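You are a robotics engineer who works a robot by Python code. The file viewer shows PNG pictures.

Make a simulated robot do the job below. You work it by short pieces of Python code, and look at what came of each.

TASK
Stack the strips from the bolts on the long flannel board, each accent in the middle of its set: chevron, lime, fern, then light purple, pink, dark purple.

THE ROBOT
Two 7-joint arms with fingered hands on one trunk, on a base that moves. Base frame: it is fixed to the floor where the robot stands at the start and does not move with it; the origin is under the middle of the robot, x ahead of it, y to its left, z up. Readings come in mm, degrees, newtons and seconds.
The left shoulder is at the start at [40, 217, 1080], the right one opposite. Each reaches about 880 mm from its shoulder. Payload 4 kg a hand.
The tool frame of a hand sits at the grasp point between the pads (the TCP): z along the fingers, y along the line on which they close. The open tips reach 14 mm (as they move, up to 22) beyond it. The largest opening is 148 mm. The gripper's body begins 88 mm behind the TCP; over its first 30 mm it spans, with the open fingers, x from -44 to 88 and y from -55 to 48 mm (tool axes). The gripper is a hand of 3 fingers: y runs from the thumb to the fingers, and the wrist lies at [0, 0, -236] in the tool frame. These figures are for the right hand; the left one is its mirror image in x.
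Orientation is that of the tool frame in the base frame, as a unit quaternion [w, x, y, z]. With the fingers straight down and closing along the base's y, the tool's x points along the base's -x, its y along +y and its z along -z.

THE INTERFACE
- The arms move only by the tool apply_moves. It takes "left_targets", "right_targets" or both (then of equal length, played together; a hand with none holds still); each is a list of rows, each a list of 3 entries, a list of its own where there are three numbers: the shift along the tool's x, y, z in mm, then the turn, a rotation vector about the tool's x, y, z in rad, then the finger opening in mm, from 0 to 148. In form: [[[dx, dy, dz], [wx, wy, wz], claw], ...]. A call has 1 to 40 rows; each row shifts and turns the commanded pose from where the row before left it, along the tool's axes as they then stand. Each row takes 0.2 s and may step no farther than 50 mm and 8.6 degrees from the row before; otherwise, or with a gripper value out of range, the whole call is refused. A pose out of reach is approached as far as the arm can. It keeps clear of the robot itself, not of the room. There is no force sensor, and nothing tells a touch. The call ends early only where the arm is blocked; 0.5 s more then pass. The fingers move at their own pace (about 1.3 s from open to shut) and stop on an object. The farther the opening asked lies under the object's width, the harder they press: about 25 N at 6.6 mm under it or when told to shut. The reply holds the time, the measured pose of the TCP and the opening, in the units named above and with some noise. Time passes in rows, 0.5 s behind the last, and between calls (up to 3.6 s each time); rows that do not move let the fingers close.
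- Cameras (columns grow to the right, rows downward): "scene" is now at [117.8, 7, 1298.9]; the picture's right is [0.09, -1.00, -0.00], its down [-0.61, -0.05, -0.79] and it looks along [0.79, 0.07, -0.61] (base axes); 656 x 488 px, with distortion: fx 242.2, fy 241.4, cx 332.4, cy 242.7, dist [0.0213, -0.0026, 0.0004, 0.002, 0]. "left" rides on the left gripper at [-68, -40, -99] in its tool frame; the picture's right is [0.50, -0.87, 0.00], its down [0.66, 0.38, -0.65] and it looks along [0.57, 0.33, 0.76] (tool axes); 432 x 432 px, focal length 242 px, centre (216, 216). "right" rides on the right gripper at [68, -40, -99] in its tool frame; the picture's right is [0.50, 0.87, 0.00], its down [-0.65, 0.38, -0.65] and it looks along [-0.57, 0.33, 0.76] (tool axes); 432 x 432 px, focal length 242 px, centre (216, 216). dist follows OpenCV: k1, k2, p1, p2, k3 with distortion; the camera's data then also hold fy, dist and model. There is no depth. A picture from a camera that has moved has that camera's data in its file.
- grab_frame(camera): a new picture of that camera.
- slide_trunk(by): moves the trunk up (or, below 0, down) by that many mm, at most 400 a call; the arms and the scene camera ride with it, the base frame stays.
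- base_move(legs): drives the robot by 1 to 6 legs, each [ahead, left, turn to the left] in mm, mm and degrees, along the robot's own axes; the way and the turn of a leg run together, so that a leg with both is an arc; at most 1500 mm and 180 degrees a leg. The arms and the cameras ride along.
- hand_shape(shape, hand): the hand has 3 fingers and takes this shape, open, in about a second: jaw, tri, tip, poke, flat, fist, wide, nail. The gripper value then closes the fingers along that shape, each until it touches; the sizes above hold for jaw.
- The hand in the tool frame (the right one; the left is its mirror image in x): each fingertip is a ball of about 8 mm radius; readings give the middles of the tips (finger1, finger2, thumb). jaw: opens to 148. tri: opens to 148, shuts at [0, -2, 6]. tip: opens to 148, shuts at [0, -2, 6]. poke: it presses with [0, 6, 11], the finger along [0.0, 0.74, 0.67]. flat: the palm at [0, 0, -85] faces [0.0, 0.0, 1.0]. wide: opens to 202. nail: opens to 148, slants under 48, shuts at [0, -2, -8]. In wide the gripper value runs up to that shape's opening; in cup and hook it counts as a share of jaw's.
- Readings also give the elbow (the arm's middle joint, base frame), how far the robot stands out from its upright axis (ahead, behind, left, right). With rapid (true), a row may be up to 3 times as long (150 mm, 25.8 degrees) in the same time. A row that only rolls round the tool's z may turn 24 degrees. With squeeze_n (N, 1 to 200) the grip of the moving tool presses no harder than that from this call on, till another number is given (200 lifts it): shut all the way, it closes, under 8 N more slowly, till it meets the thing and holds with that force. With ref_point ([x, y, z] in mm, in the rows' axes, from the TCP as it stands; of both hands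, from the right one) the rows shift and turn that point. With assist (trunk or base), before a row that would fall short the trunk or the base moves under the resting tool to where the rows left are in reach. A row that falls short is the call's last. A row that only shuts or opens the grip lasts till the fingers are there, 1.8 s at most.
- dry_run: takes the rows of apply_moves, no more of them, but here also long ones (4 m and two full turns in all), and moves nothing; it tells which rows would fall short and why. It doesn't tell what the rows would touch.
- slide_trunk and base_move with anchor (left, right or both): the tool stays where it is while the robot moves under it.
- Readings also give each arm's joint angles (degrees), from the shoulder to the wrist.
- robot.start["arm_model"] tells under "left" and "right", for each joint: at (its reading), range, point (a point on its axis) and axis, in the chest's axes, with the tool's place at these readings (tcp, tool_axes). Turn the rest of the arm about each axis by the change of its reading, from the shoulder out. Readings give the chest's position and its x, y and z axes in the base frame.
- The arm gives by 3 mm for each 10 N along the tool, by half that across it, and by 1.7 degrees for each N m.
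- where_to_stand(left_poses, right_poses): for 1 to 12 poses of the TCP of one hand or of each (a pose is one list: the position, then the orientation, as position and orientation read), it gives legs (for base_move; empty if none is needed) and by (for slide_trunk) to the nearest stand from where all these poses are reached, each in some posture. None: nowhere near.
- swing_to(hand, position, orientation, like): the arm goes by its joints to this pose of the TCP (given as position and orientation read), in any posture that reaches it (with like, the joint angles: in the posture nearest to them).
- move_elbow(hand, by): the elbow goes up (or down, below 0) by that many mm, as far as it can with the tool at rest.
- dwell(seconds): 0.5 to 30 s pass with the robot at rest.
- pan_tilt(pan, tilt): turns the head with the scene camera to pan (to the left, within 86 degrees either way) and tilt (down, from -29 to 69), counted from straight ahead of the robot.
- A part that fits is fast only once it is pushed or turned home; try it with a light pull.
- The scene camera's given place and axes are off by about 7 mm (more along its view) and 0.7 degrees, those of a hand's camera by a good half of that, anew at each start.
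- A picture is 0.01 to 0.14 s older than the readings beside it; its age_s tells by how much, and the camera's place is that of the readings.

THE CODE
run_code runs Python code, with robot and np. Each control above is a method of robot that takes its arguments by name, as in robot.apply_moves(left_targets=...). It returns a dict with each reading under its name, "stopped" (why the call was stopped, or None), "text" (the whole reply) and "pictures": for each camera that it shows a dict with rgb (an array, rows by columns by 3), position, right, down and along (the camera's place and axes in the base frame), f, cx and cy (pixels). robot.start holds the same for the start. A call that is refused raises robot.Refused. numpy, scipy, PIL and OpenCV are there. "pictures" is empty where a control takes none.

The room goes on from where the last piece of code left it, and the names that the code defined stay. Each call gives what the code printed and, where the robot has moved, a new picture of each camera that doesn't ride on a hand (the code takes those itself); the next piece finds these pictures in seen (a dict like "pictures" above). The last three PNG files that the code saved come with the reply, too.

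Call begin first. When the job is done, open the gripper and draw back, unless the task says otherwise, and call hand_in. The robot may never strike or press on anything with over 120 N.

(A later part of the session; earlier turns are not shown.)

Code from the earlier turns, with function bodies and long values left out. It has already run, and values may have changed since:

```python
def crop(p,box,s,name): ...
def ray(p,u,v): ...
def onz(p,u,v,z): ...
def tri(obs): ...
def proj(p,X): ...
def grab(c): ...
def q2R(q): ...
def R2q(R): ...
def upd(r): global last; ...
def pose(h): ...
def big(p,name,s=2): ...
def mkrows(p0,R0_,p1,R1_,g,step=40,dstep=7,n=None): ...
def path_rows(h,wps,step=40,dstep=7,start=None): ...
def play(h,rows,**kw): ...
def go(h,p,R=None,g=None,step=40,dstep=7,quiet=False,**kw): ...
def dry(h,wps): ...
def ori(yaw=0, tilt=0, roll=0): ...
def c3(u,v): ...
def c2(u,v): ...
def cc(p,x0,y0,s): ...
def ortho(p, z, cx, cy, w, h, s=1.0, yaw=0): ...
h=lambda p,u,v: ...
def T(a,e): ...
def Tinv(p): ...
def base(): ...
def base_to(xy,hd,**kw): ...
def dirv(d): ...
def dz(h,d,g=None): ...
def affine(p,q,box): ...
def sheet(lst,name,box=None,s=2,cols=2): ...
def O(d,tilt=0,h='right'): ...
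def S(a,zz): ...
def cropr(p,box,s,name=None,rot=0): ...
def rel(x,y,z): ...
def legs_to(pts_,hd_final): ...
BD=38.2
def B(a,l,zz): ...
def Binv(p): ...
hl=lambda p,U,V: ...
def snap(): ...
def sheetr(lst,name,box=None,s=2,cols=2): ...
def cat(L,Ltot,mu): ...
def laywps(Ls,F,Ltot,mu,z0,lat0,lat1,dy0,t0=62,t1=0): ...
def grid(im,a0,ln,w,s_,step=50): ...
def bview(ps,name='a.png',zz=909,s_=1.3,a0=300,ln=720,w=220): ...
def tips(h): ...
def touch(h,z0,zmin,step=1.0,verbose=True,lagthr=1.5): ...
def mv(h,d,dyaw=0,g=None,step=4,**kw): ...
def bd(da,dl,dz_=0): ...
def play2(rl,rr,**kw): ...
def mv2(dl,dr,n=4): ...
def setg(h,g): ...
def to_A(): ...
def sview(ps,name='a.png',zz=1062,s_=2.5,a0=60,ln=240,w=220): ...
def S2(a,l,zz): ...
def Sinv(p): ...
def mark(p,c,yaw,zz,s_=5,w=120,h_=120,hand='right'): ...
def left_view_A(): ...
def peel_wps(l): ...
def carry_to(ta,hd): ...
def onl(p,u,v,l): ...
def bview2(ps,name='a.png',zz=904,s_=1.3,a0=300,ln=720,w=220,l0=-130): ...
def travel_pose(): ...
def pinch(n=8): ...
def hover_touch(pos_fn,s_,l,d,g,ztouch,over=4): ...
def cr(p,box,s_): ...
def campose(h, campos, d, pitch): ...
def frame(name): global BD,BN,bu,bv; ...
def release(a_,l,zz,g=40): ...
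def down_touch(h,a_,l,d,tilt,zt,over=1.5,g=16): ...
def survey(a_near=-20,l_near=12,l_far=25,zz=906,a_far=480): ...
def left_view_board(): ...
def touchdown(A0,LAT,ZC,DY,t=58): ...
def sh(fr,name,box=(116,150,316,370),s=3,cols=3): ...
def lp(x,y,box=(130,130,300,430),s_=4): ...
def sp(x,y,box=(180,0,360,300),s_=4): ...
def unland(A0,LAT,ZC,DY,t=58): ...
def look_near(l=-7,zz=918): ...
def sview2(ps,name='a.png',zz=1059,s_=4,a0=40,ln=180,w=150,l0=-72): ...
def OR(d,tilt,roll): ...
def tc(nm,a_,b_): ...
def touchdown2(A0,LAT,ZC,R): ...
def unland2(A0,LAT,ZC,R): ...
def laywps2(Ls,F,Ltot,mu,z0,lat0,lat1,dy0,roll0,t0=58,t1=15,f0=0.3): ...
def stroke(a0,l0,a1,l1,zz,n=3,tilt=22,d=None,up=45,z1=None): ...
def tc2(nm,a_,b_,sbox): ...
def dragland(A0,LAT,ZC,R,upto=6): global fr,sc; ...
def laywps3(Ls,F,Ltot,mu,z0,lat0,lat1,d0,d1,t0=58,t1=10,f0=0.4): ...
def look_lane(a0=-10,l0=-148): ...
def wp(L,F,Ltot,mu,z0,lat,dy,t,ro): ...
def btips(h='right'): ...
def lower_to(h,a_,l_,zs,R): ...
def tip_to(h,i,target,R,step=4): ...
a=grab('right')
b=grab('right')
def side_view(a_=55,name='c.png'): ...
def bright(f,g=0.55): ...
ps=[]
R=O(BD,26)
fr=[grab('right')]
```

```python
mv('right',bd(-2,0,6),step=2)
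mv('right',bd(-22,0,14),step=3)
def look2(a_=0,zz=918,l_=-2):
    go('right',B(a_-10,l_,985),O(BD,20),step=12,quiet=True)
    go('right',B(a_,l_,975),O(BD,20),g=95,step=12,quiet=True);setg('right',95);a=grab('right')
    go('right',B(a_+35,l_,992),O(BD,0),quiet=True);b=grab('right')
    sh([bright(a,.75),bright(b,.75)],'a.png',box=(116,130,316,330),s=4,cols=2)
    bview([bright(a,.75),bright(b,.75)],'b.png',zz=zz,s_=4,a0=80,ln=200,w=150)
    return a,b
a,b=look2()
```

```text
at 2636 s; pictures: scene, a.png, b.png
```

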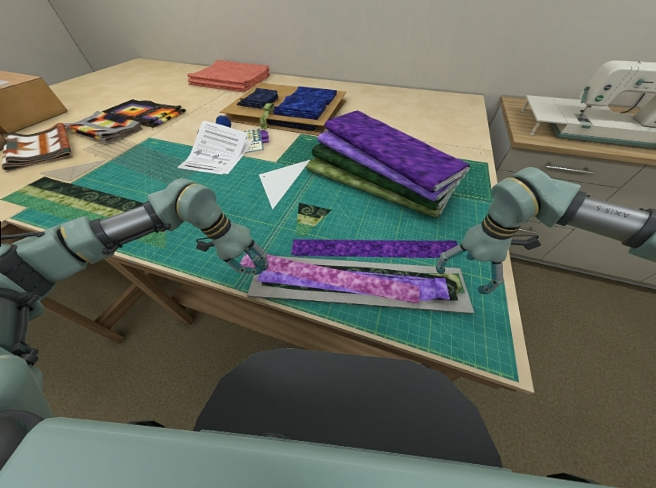

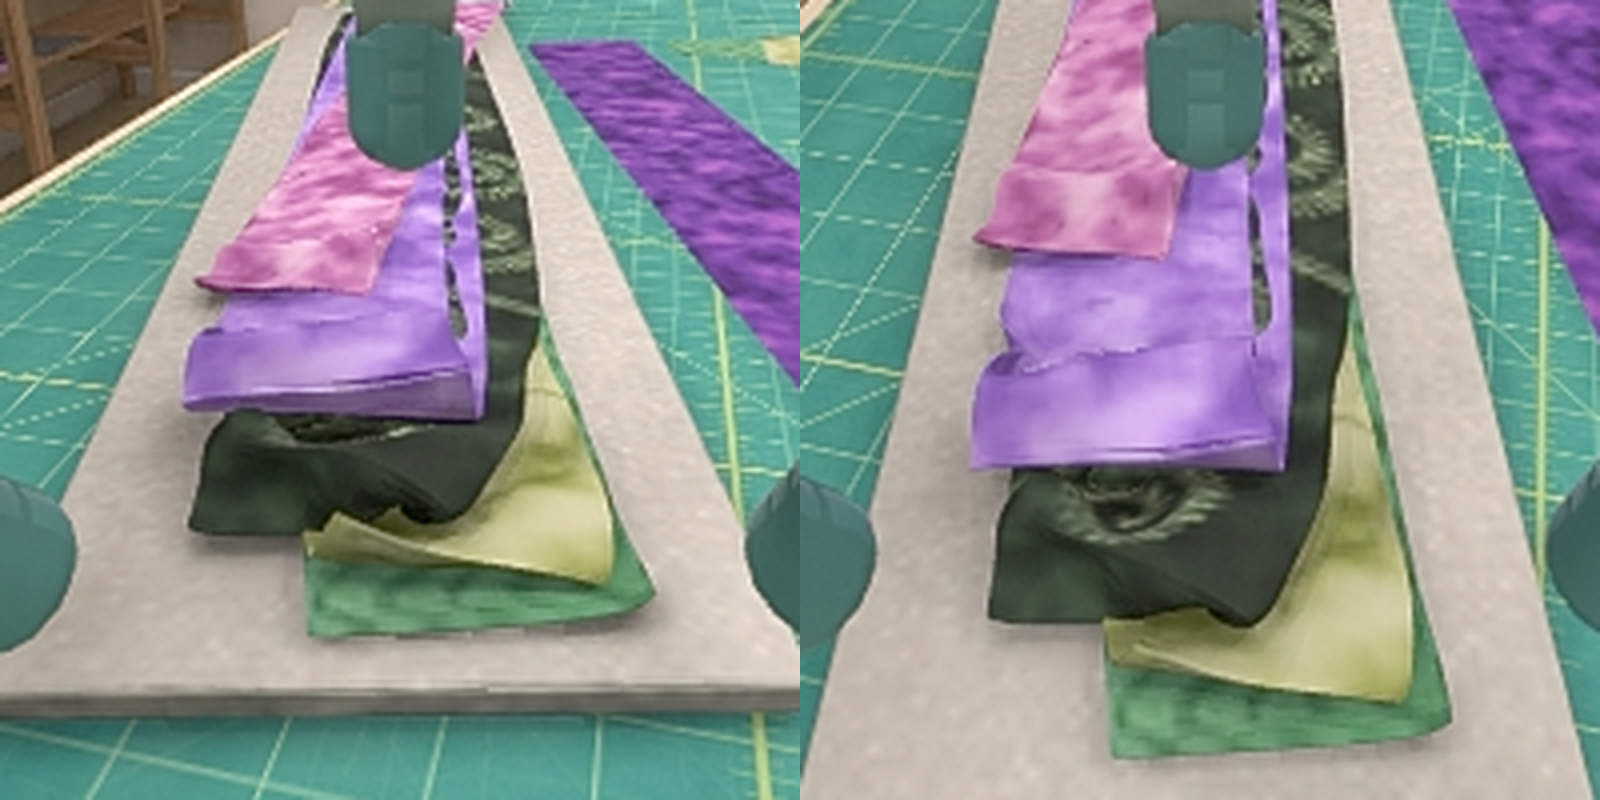

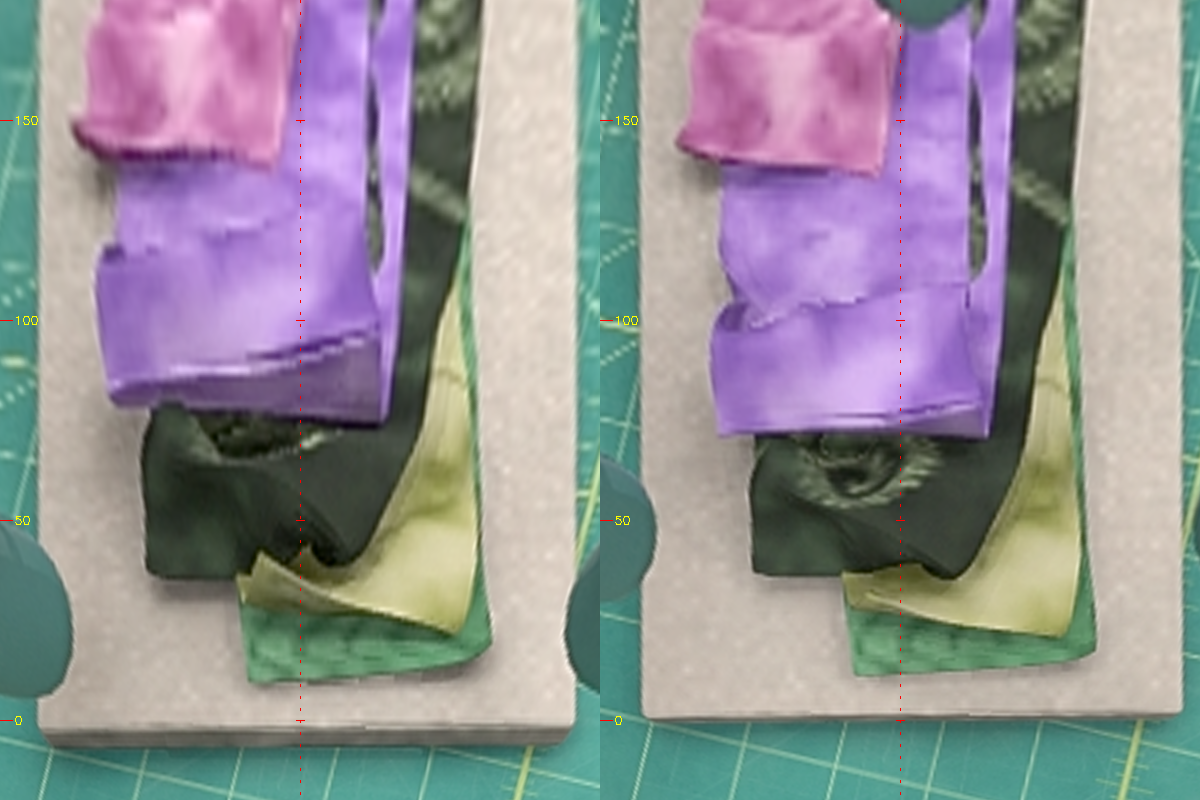

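```python
R=O(BD,24)
go('right',B(60,10,990),R,quiet=True)
play('right',[[[0,0,0],[0,0,0],0]],squeeze_n=15)
go('right',B(86,10,958),R,step=6,quiet=True);print(btips())
fr=[grab('right')]
for a_,l_,z_ in [(86,10,943),(80,10,936),(74,9,932),(66,7,930.5),(58,5,930.5)]:
    go('right',B(a_,l_,z_),R,step=2,quiet=True);print(Binv(pose('right')[0]));fr.append(grab('right'))
sh([bright(f,.75) for f in fr],'a.png',box=(116,160,316,330),s=3,cols=3)
```

```text
[array([ 85.7,  16.5, 951.3]), array([ 94.4,  11.3, 955.3]), array([ 86.4,   7. , 952.2])]
[ 86.5  10.3 943.5]
[ 80.2   9.8 935.1]
[ 74.5   9.6 932. ]
[ 66.1   7.  931.4]
[ 57.3   6.2 928.6]
at 2650 s; pictures: scene, a.png
```

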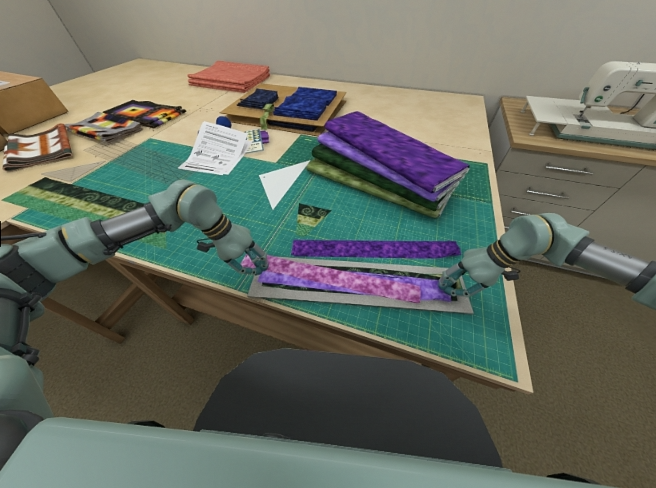

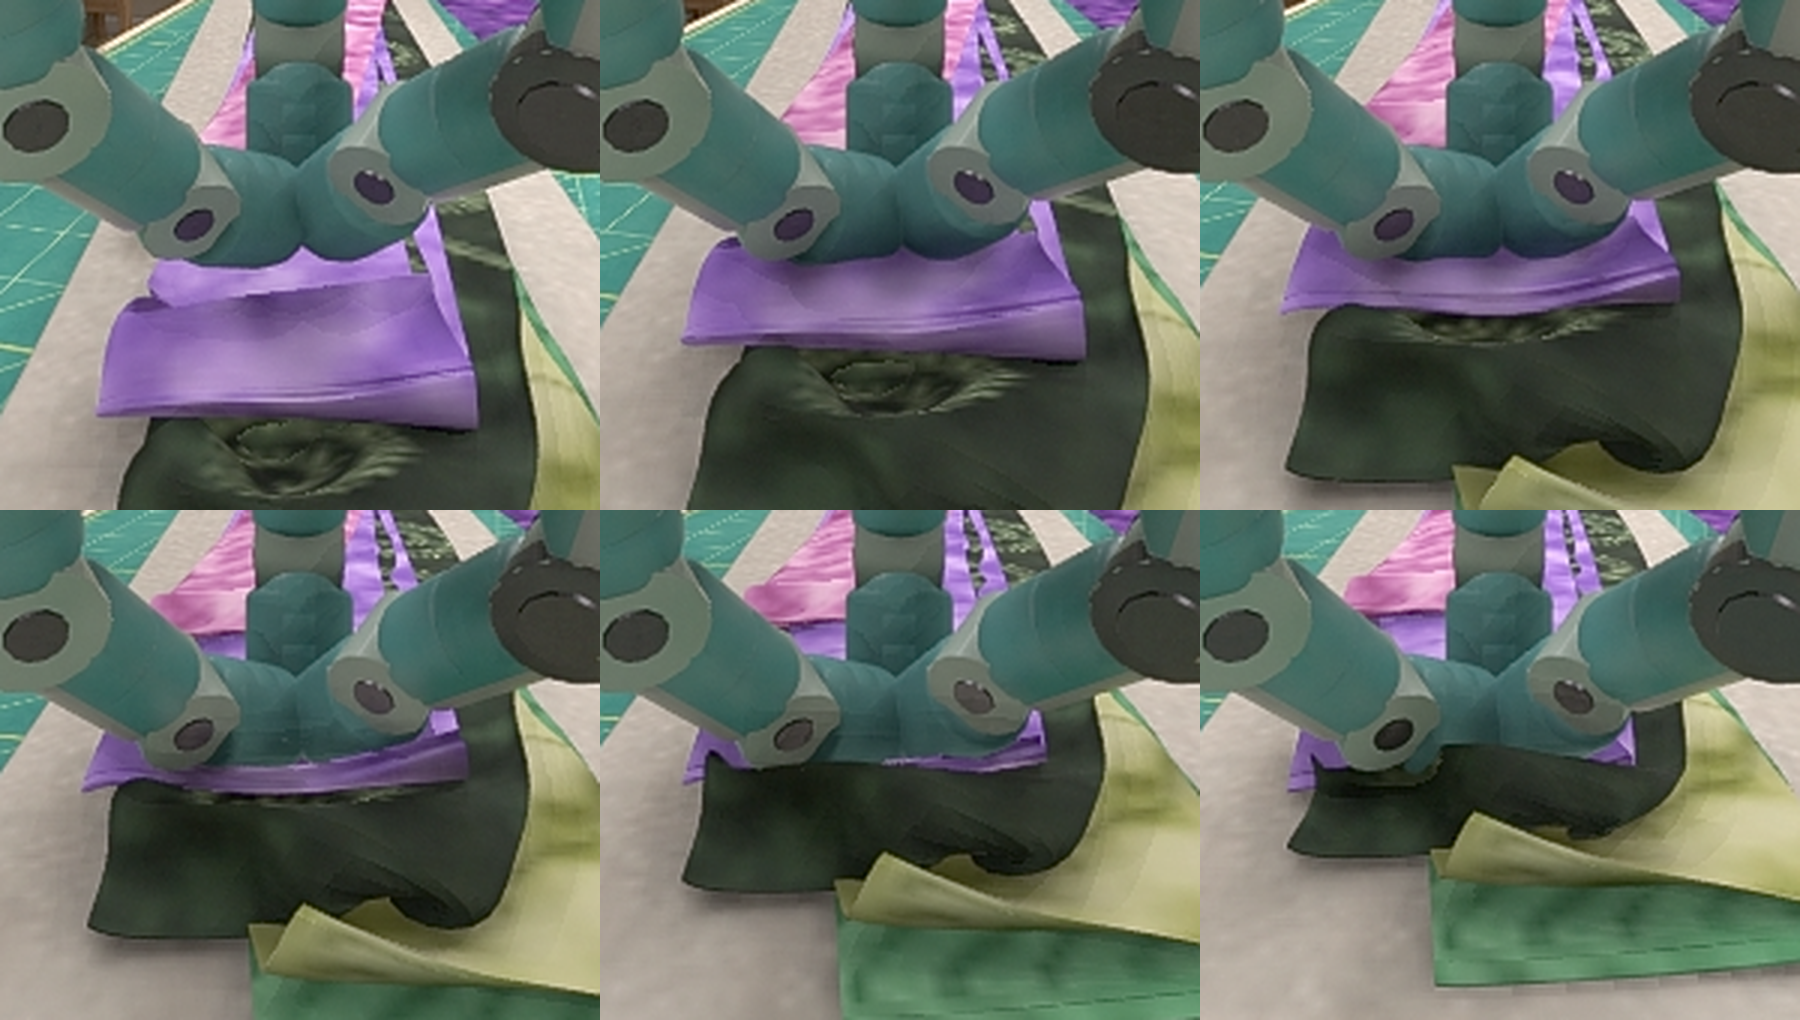

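```python
mv('right',bd(2,0,30),step=3)
a,b=look2()
c=side_view()
```

```text
at 2664 s; pictures: scene, a.png, b.png, c.png
```

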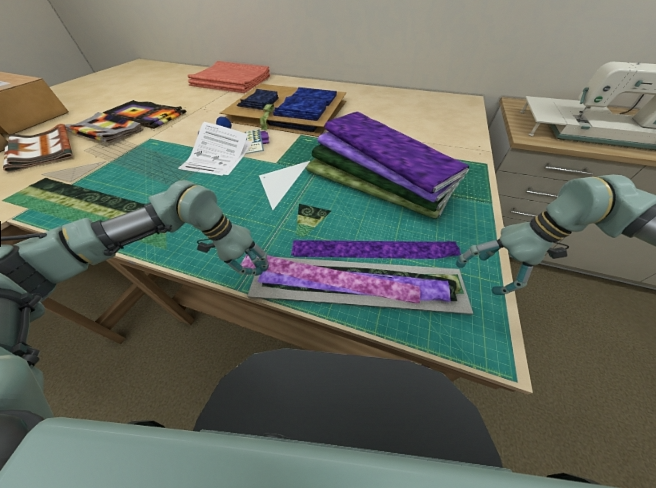

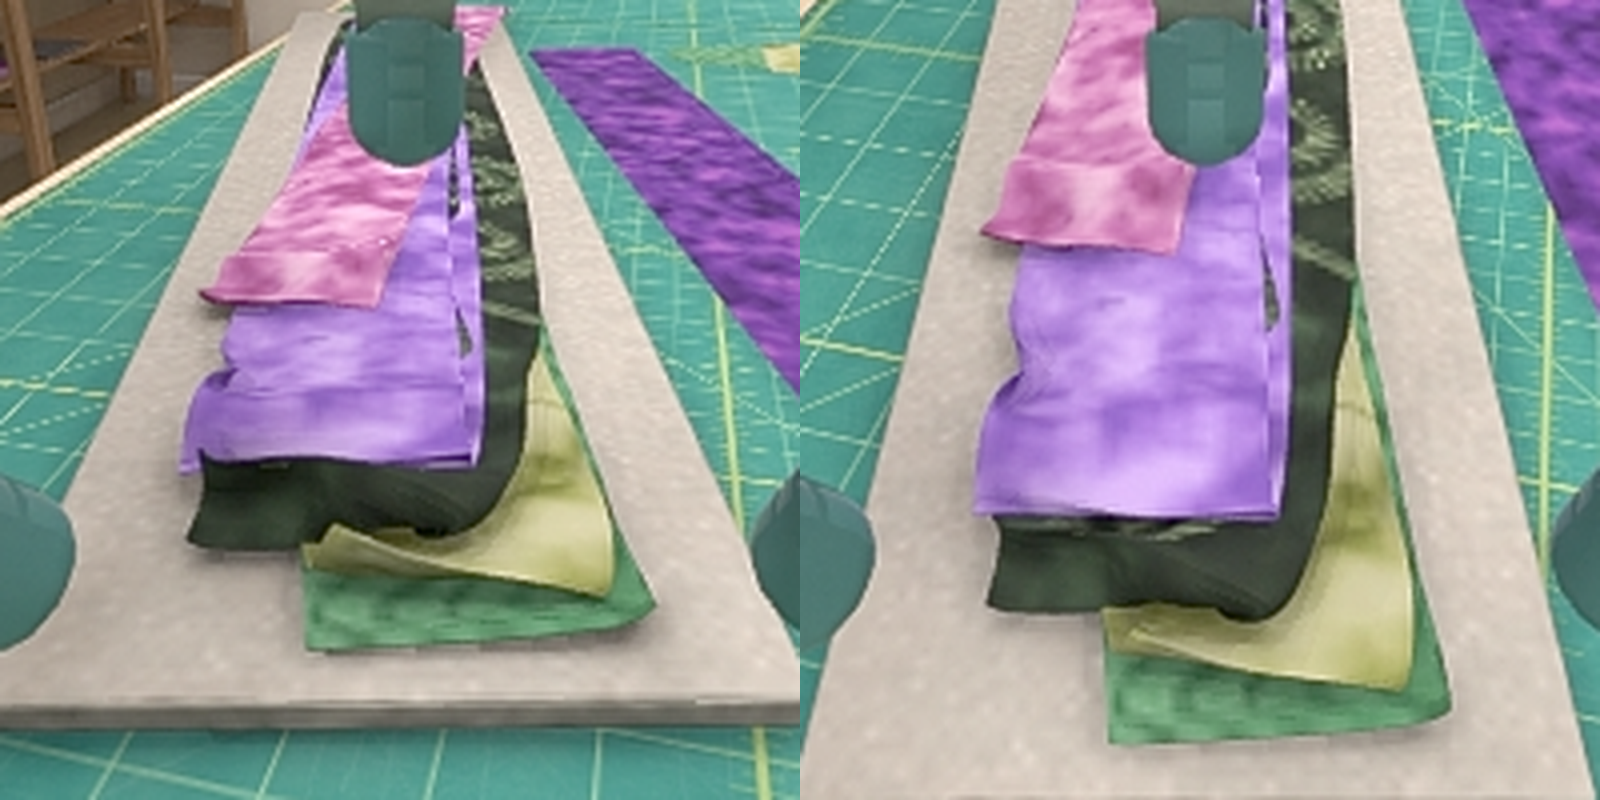

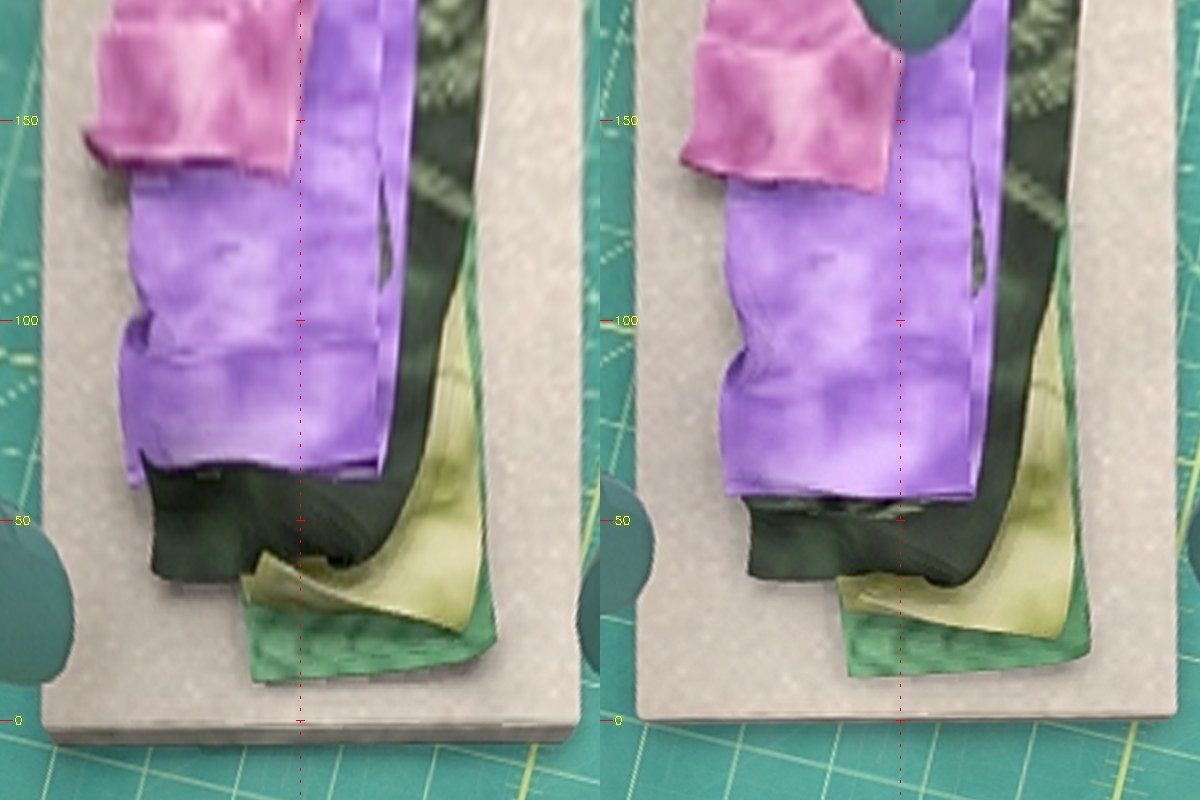

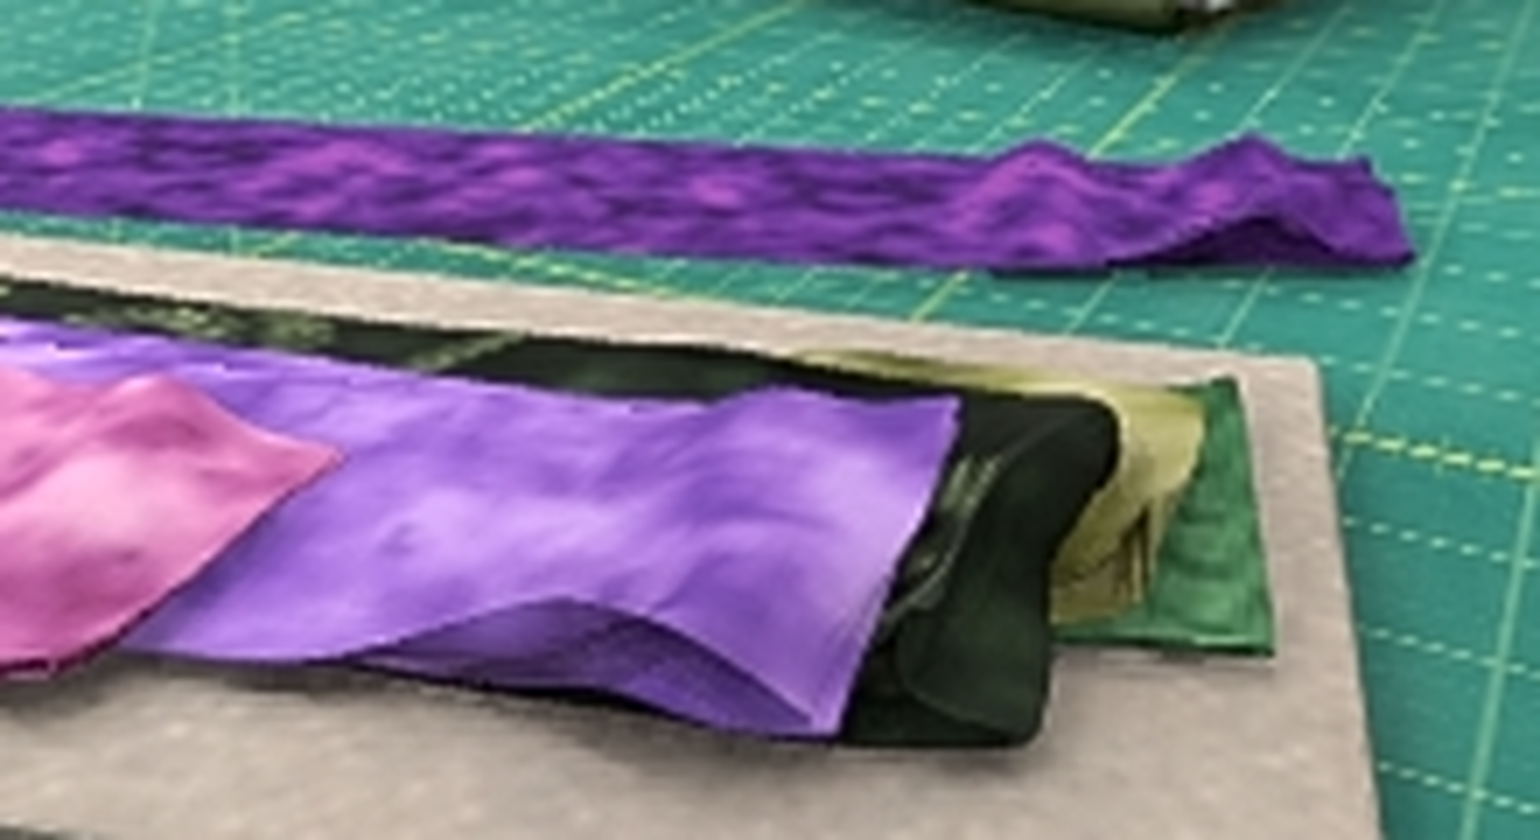

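```python
go('left',B(560,10,1040),O(BD+180,10,'left'),quiet=True)
play('left',[[[0,0,0],[0,0,0],148]],squeeze_n=200)
def survey(name='b.png',zz=914,s_=2.2):
    ims=[];ps=[]
    for a_ in [560,400,260]:
        go('left',B(a_,0,1030),O(BD+180,-12,'left'),quiet=True);ps.append(grab('left'))
    bview([bright(p,.75) for p in ps],name,zz=zz,s_=s_,a0=350,ln=700,w=200)
    go('left',B(560,10,1040),O(BD+180,10,'left'),quiet=True)
    return ps
ps=survey()
```

```text
at 2673 s; pictures: scene, b.png
```

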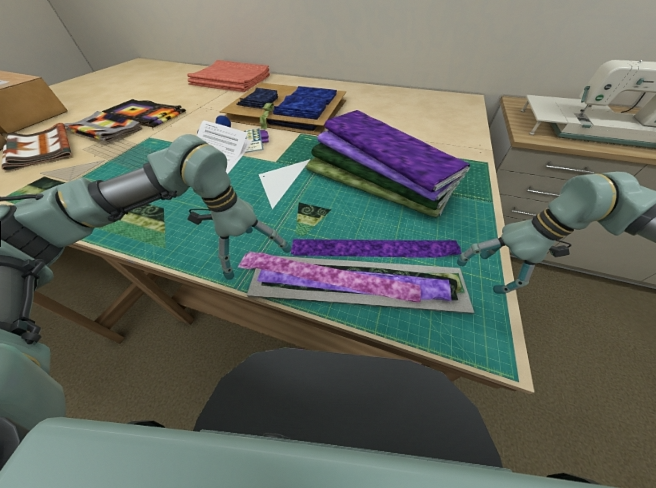

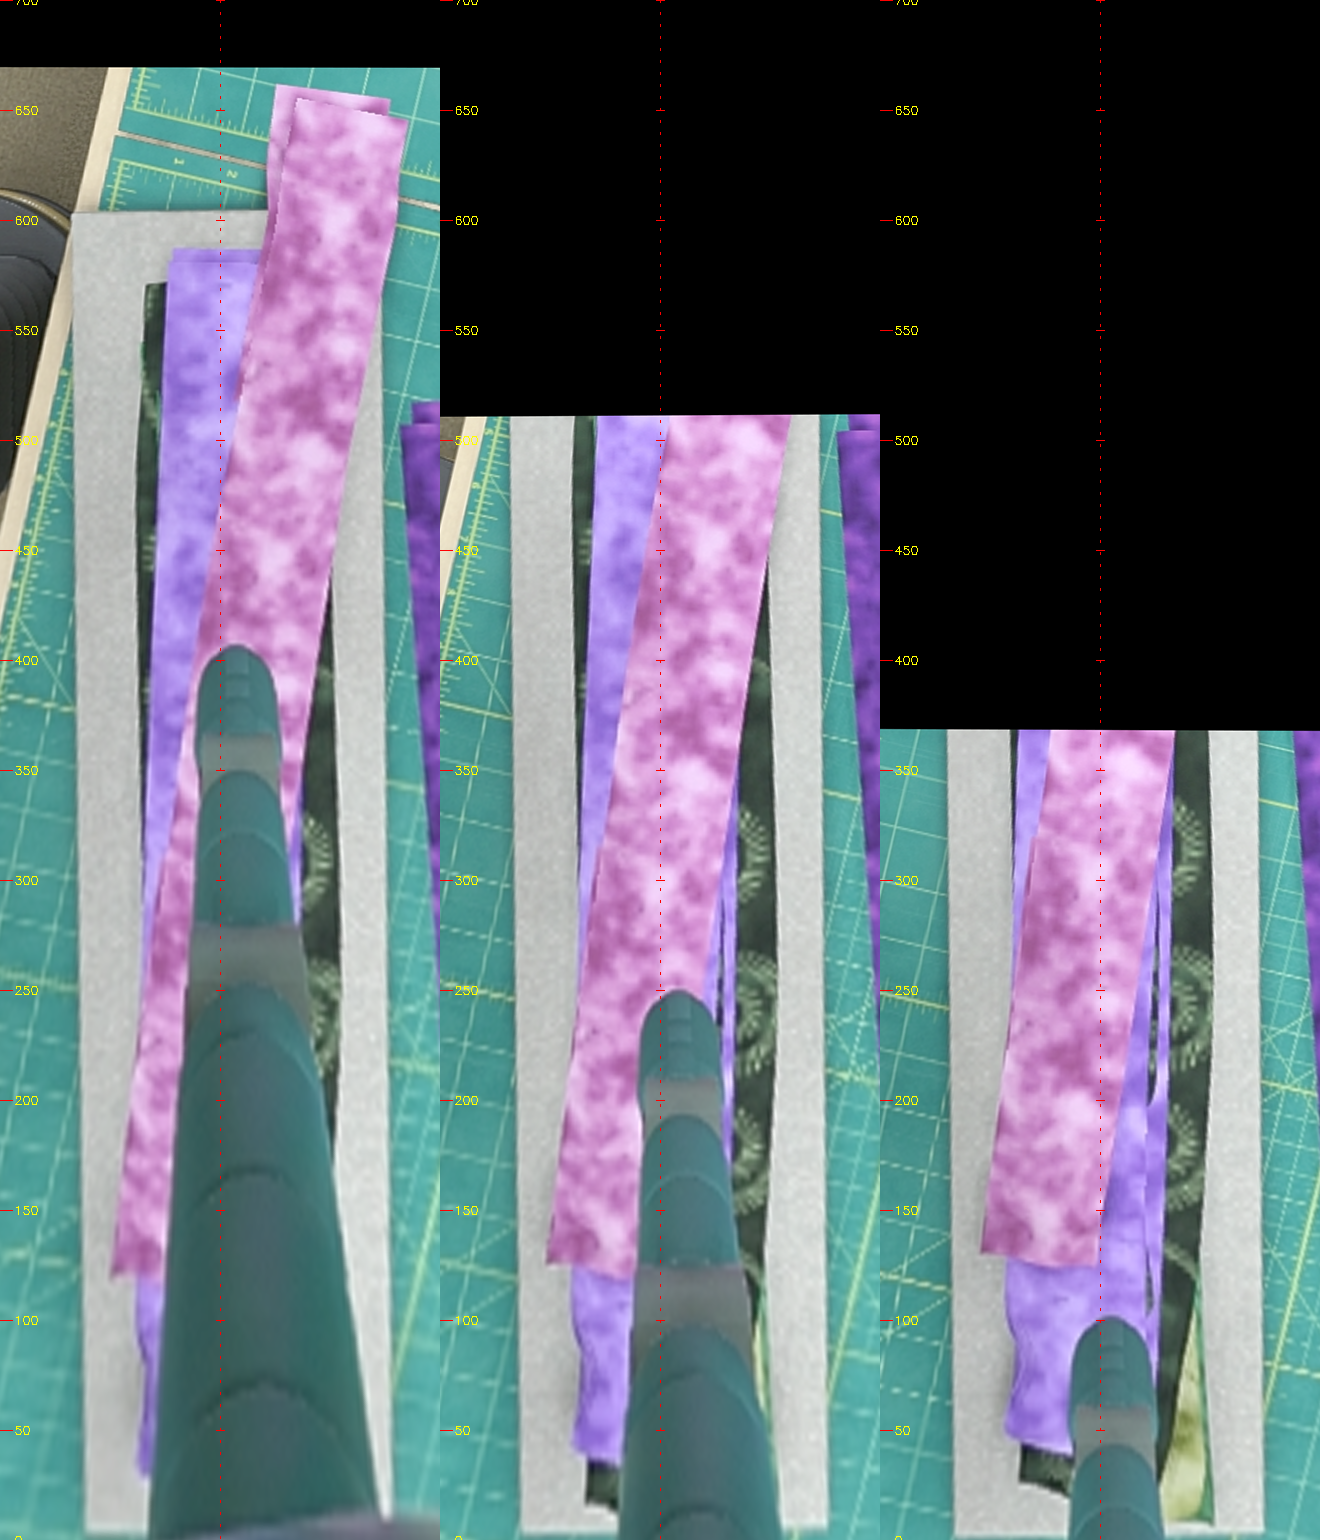

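```python
R=O(BD,24)
go('right',B(30,27,990),R,quiet=True)
play('right',[[[0,0,0],[0,0,0],0]],squeeze_n=15)
go('right',B(42,27,945),R,step=6,quiet=True);print(btips())
fr=[grab('right')]
lower_to('right',42,27,[933,930,928,926.5,925.3],R);fr.append(grab('right'))
for k in range(3):
    mv('right',bd(-6,-0.7,0),step=1.5);print(Binv(pose('right')[0]));fr.append(grab('right'))
sh([bright(f,.75) for f in fr],'a.png',box=(136,160,336,330),s=3,cols=3)
```

```text
[array([ 42.2,  33.7, 938.2]), array([ 52.4,  26.3, 942. ]), array([ 43.5,  21.6, 937.7])]
[(930, 931.3), (928, 927.8), (926.5, 927.4), (925.3, 927.4)]
[ 36.9  26.2 926.9]
[ 30.3  25.9 926.7]
[ 22.5  24.7 925.1]
at 2687 s; pictures: scene, a.png
```

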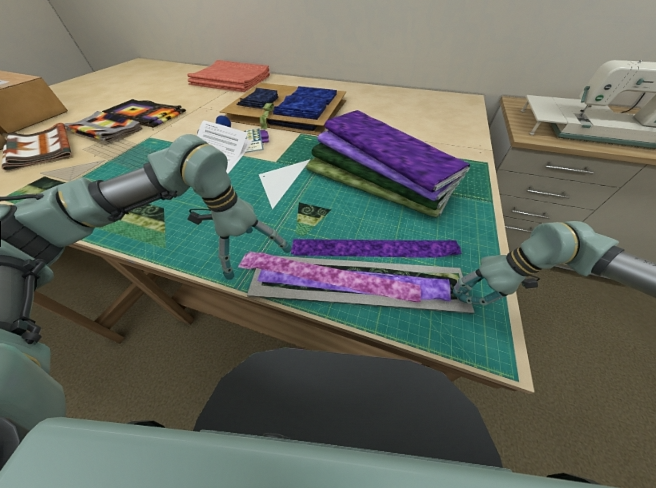

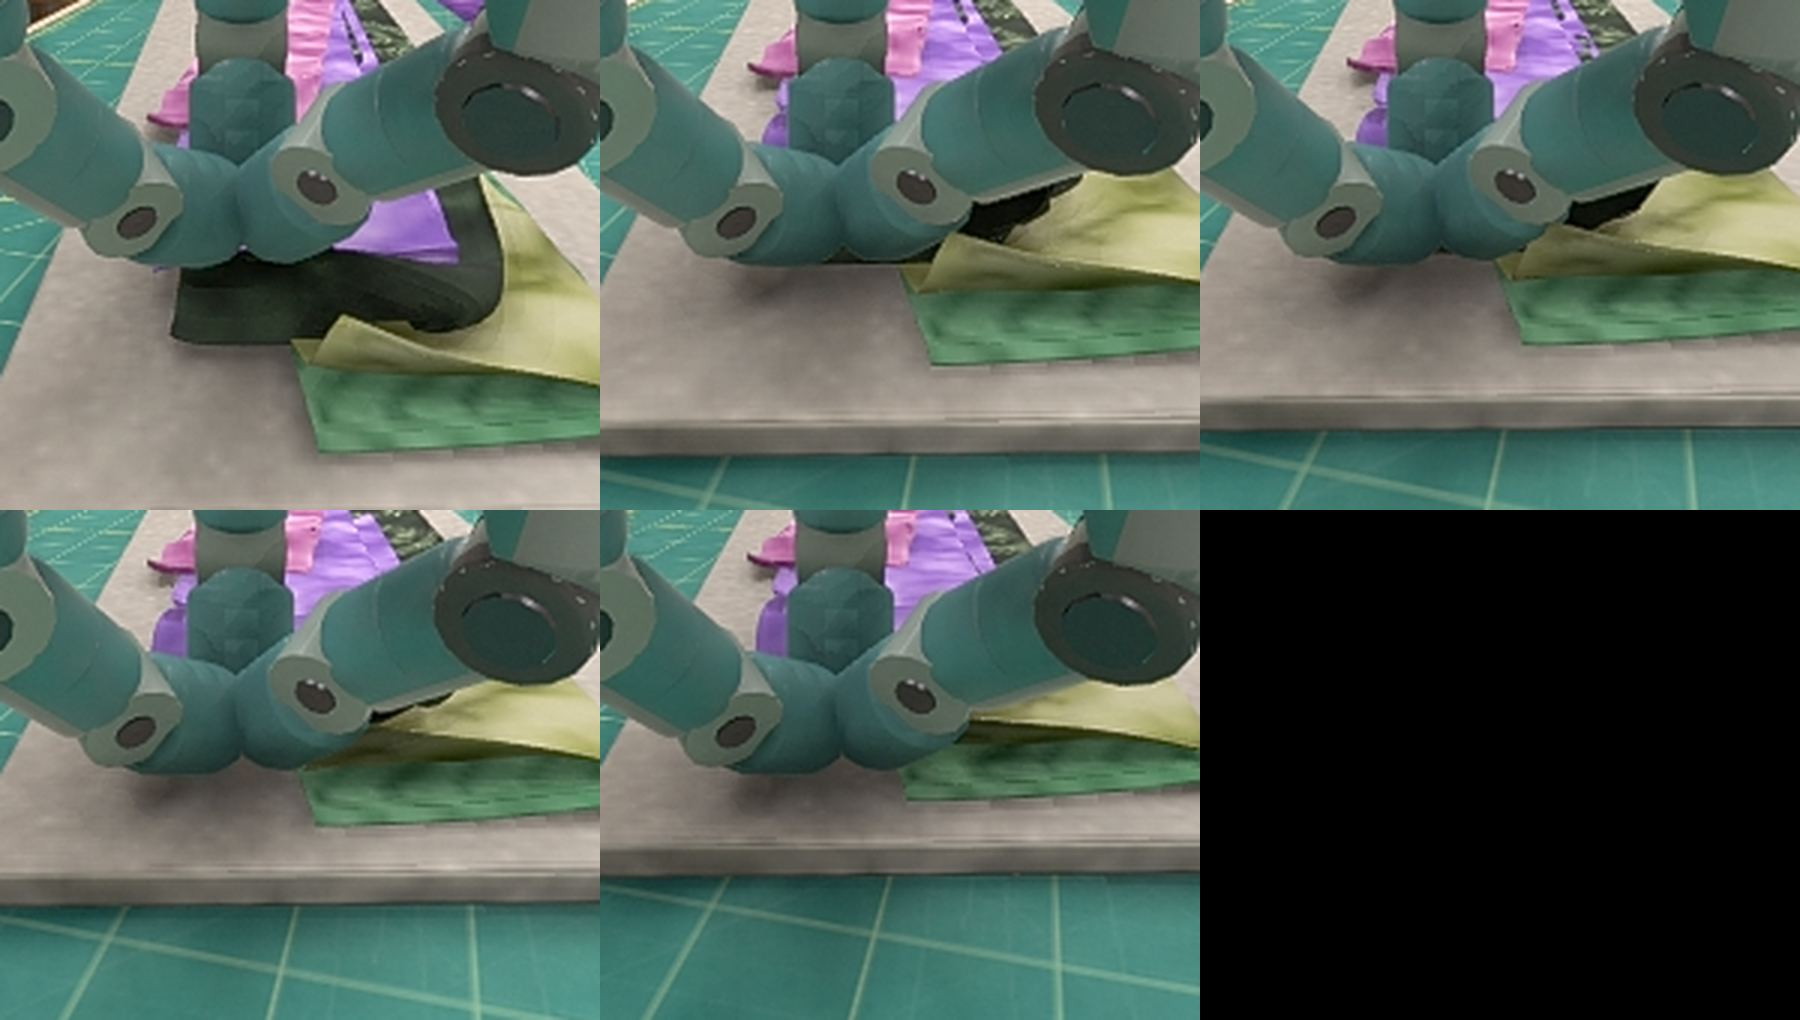

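```python
mv('right',bd(0,0,30),step=3)
a,b=look2(-10)
```

```text
at 2694 s; pictures: scene, a.png, b.png
```

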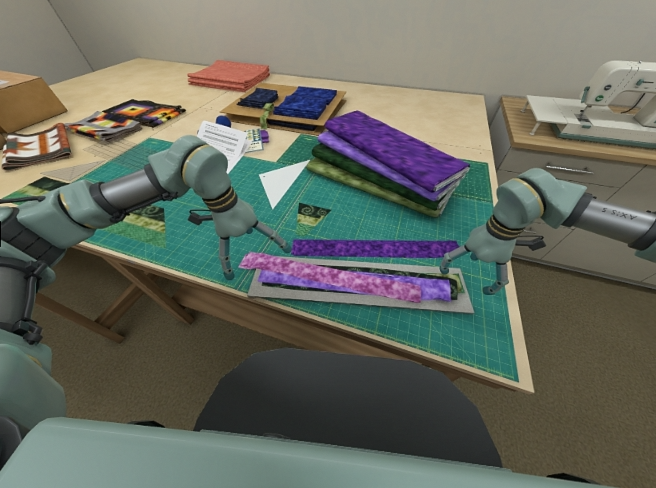

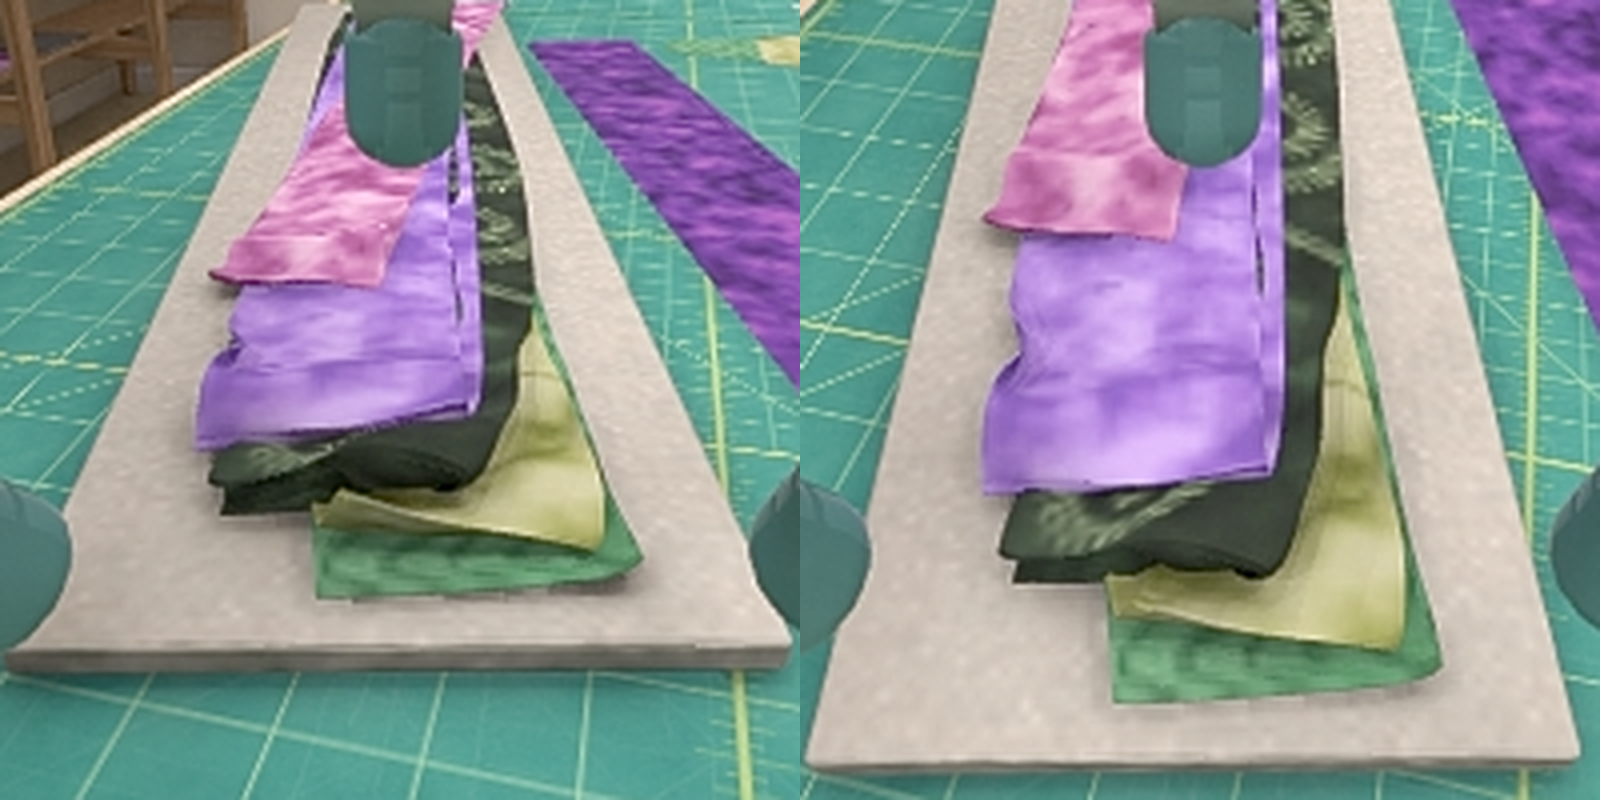

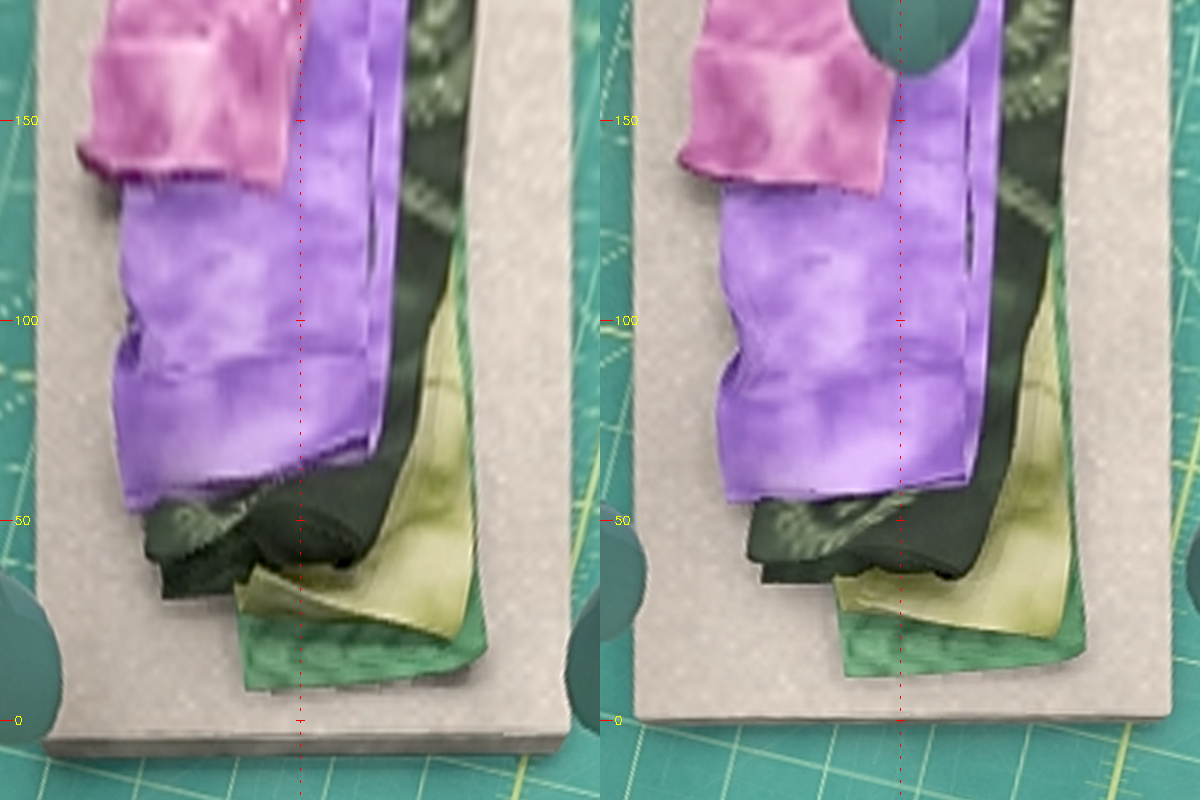

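```python
go('right',B(30,10,1000),O(BD,5),quiet=True)
go('left',B(640,-50,1000),O(BD+180,22,'left'),quiet=True)
play('left',[[[0,0,0],[0,0,0],0]],squeeze_n=15)
RL=O(BD+180-8,22,'left')
go('left',B(640,-48,940),RL,step=8,quiet=True)
l=grab('left');bview([l],'b.png',zz=906,s_=4,a0=630,ln=140,w=220)
print(btips('left'))
```

```text
[array([642.1, -43. , 931.3]), array([634.8, -46.8, 934.4]), array([642.6, -53.2, 932.2])]
at 2704 s; pictures: scene, b.png
```

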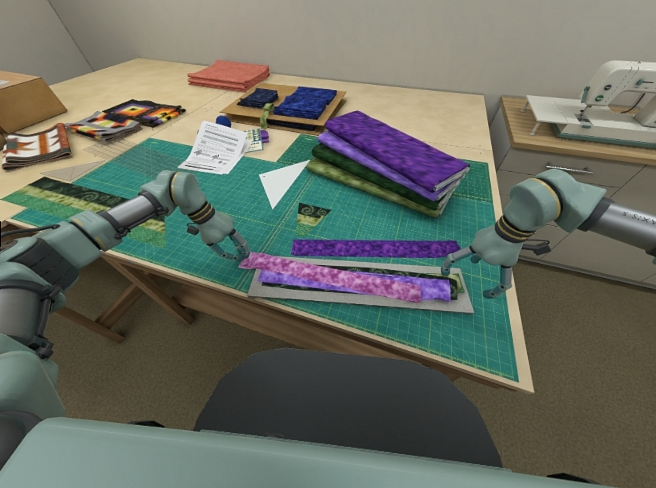

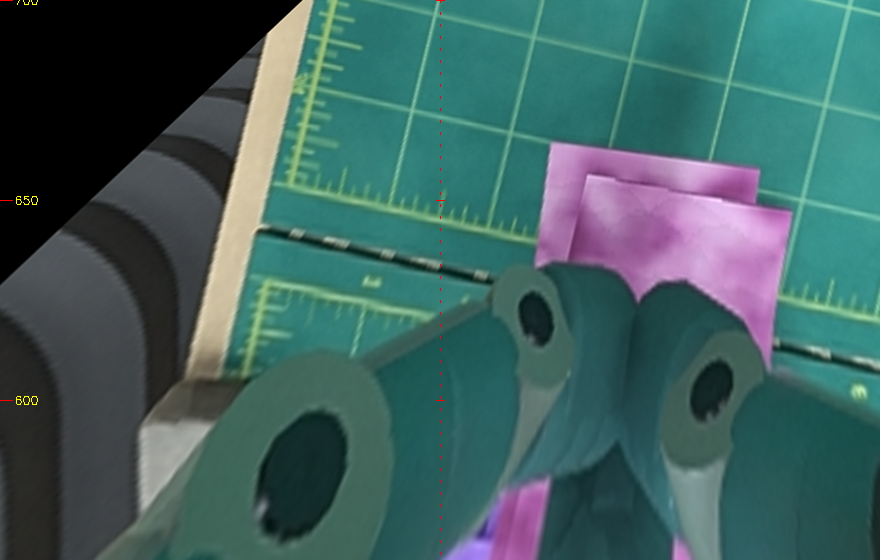

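```python
lower_to('left',642,-50,[928,925,923,921.5,920,919],RL)
l0=grab('left')
mv('left',bd(0,15,0),step=1.5);print(Binv(pose('left')[0]))
l1=grab('left');bview([l0,l1],'b.png',zz=906,s_=4,a0=640,ln=120,w=220)
s=grab('scene');crop(s,(220,220,480,330),6,'a.png')
```

```text
[(925, 925.0), (923, 923.6), (921.5, 921.2), (920, 920.6), (919, 921.4)]
[639.3 -35.1 919.6]
at 2711 s; pictures: scene, b.png, a.png
```

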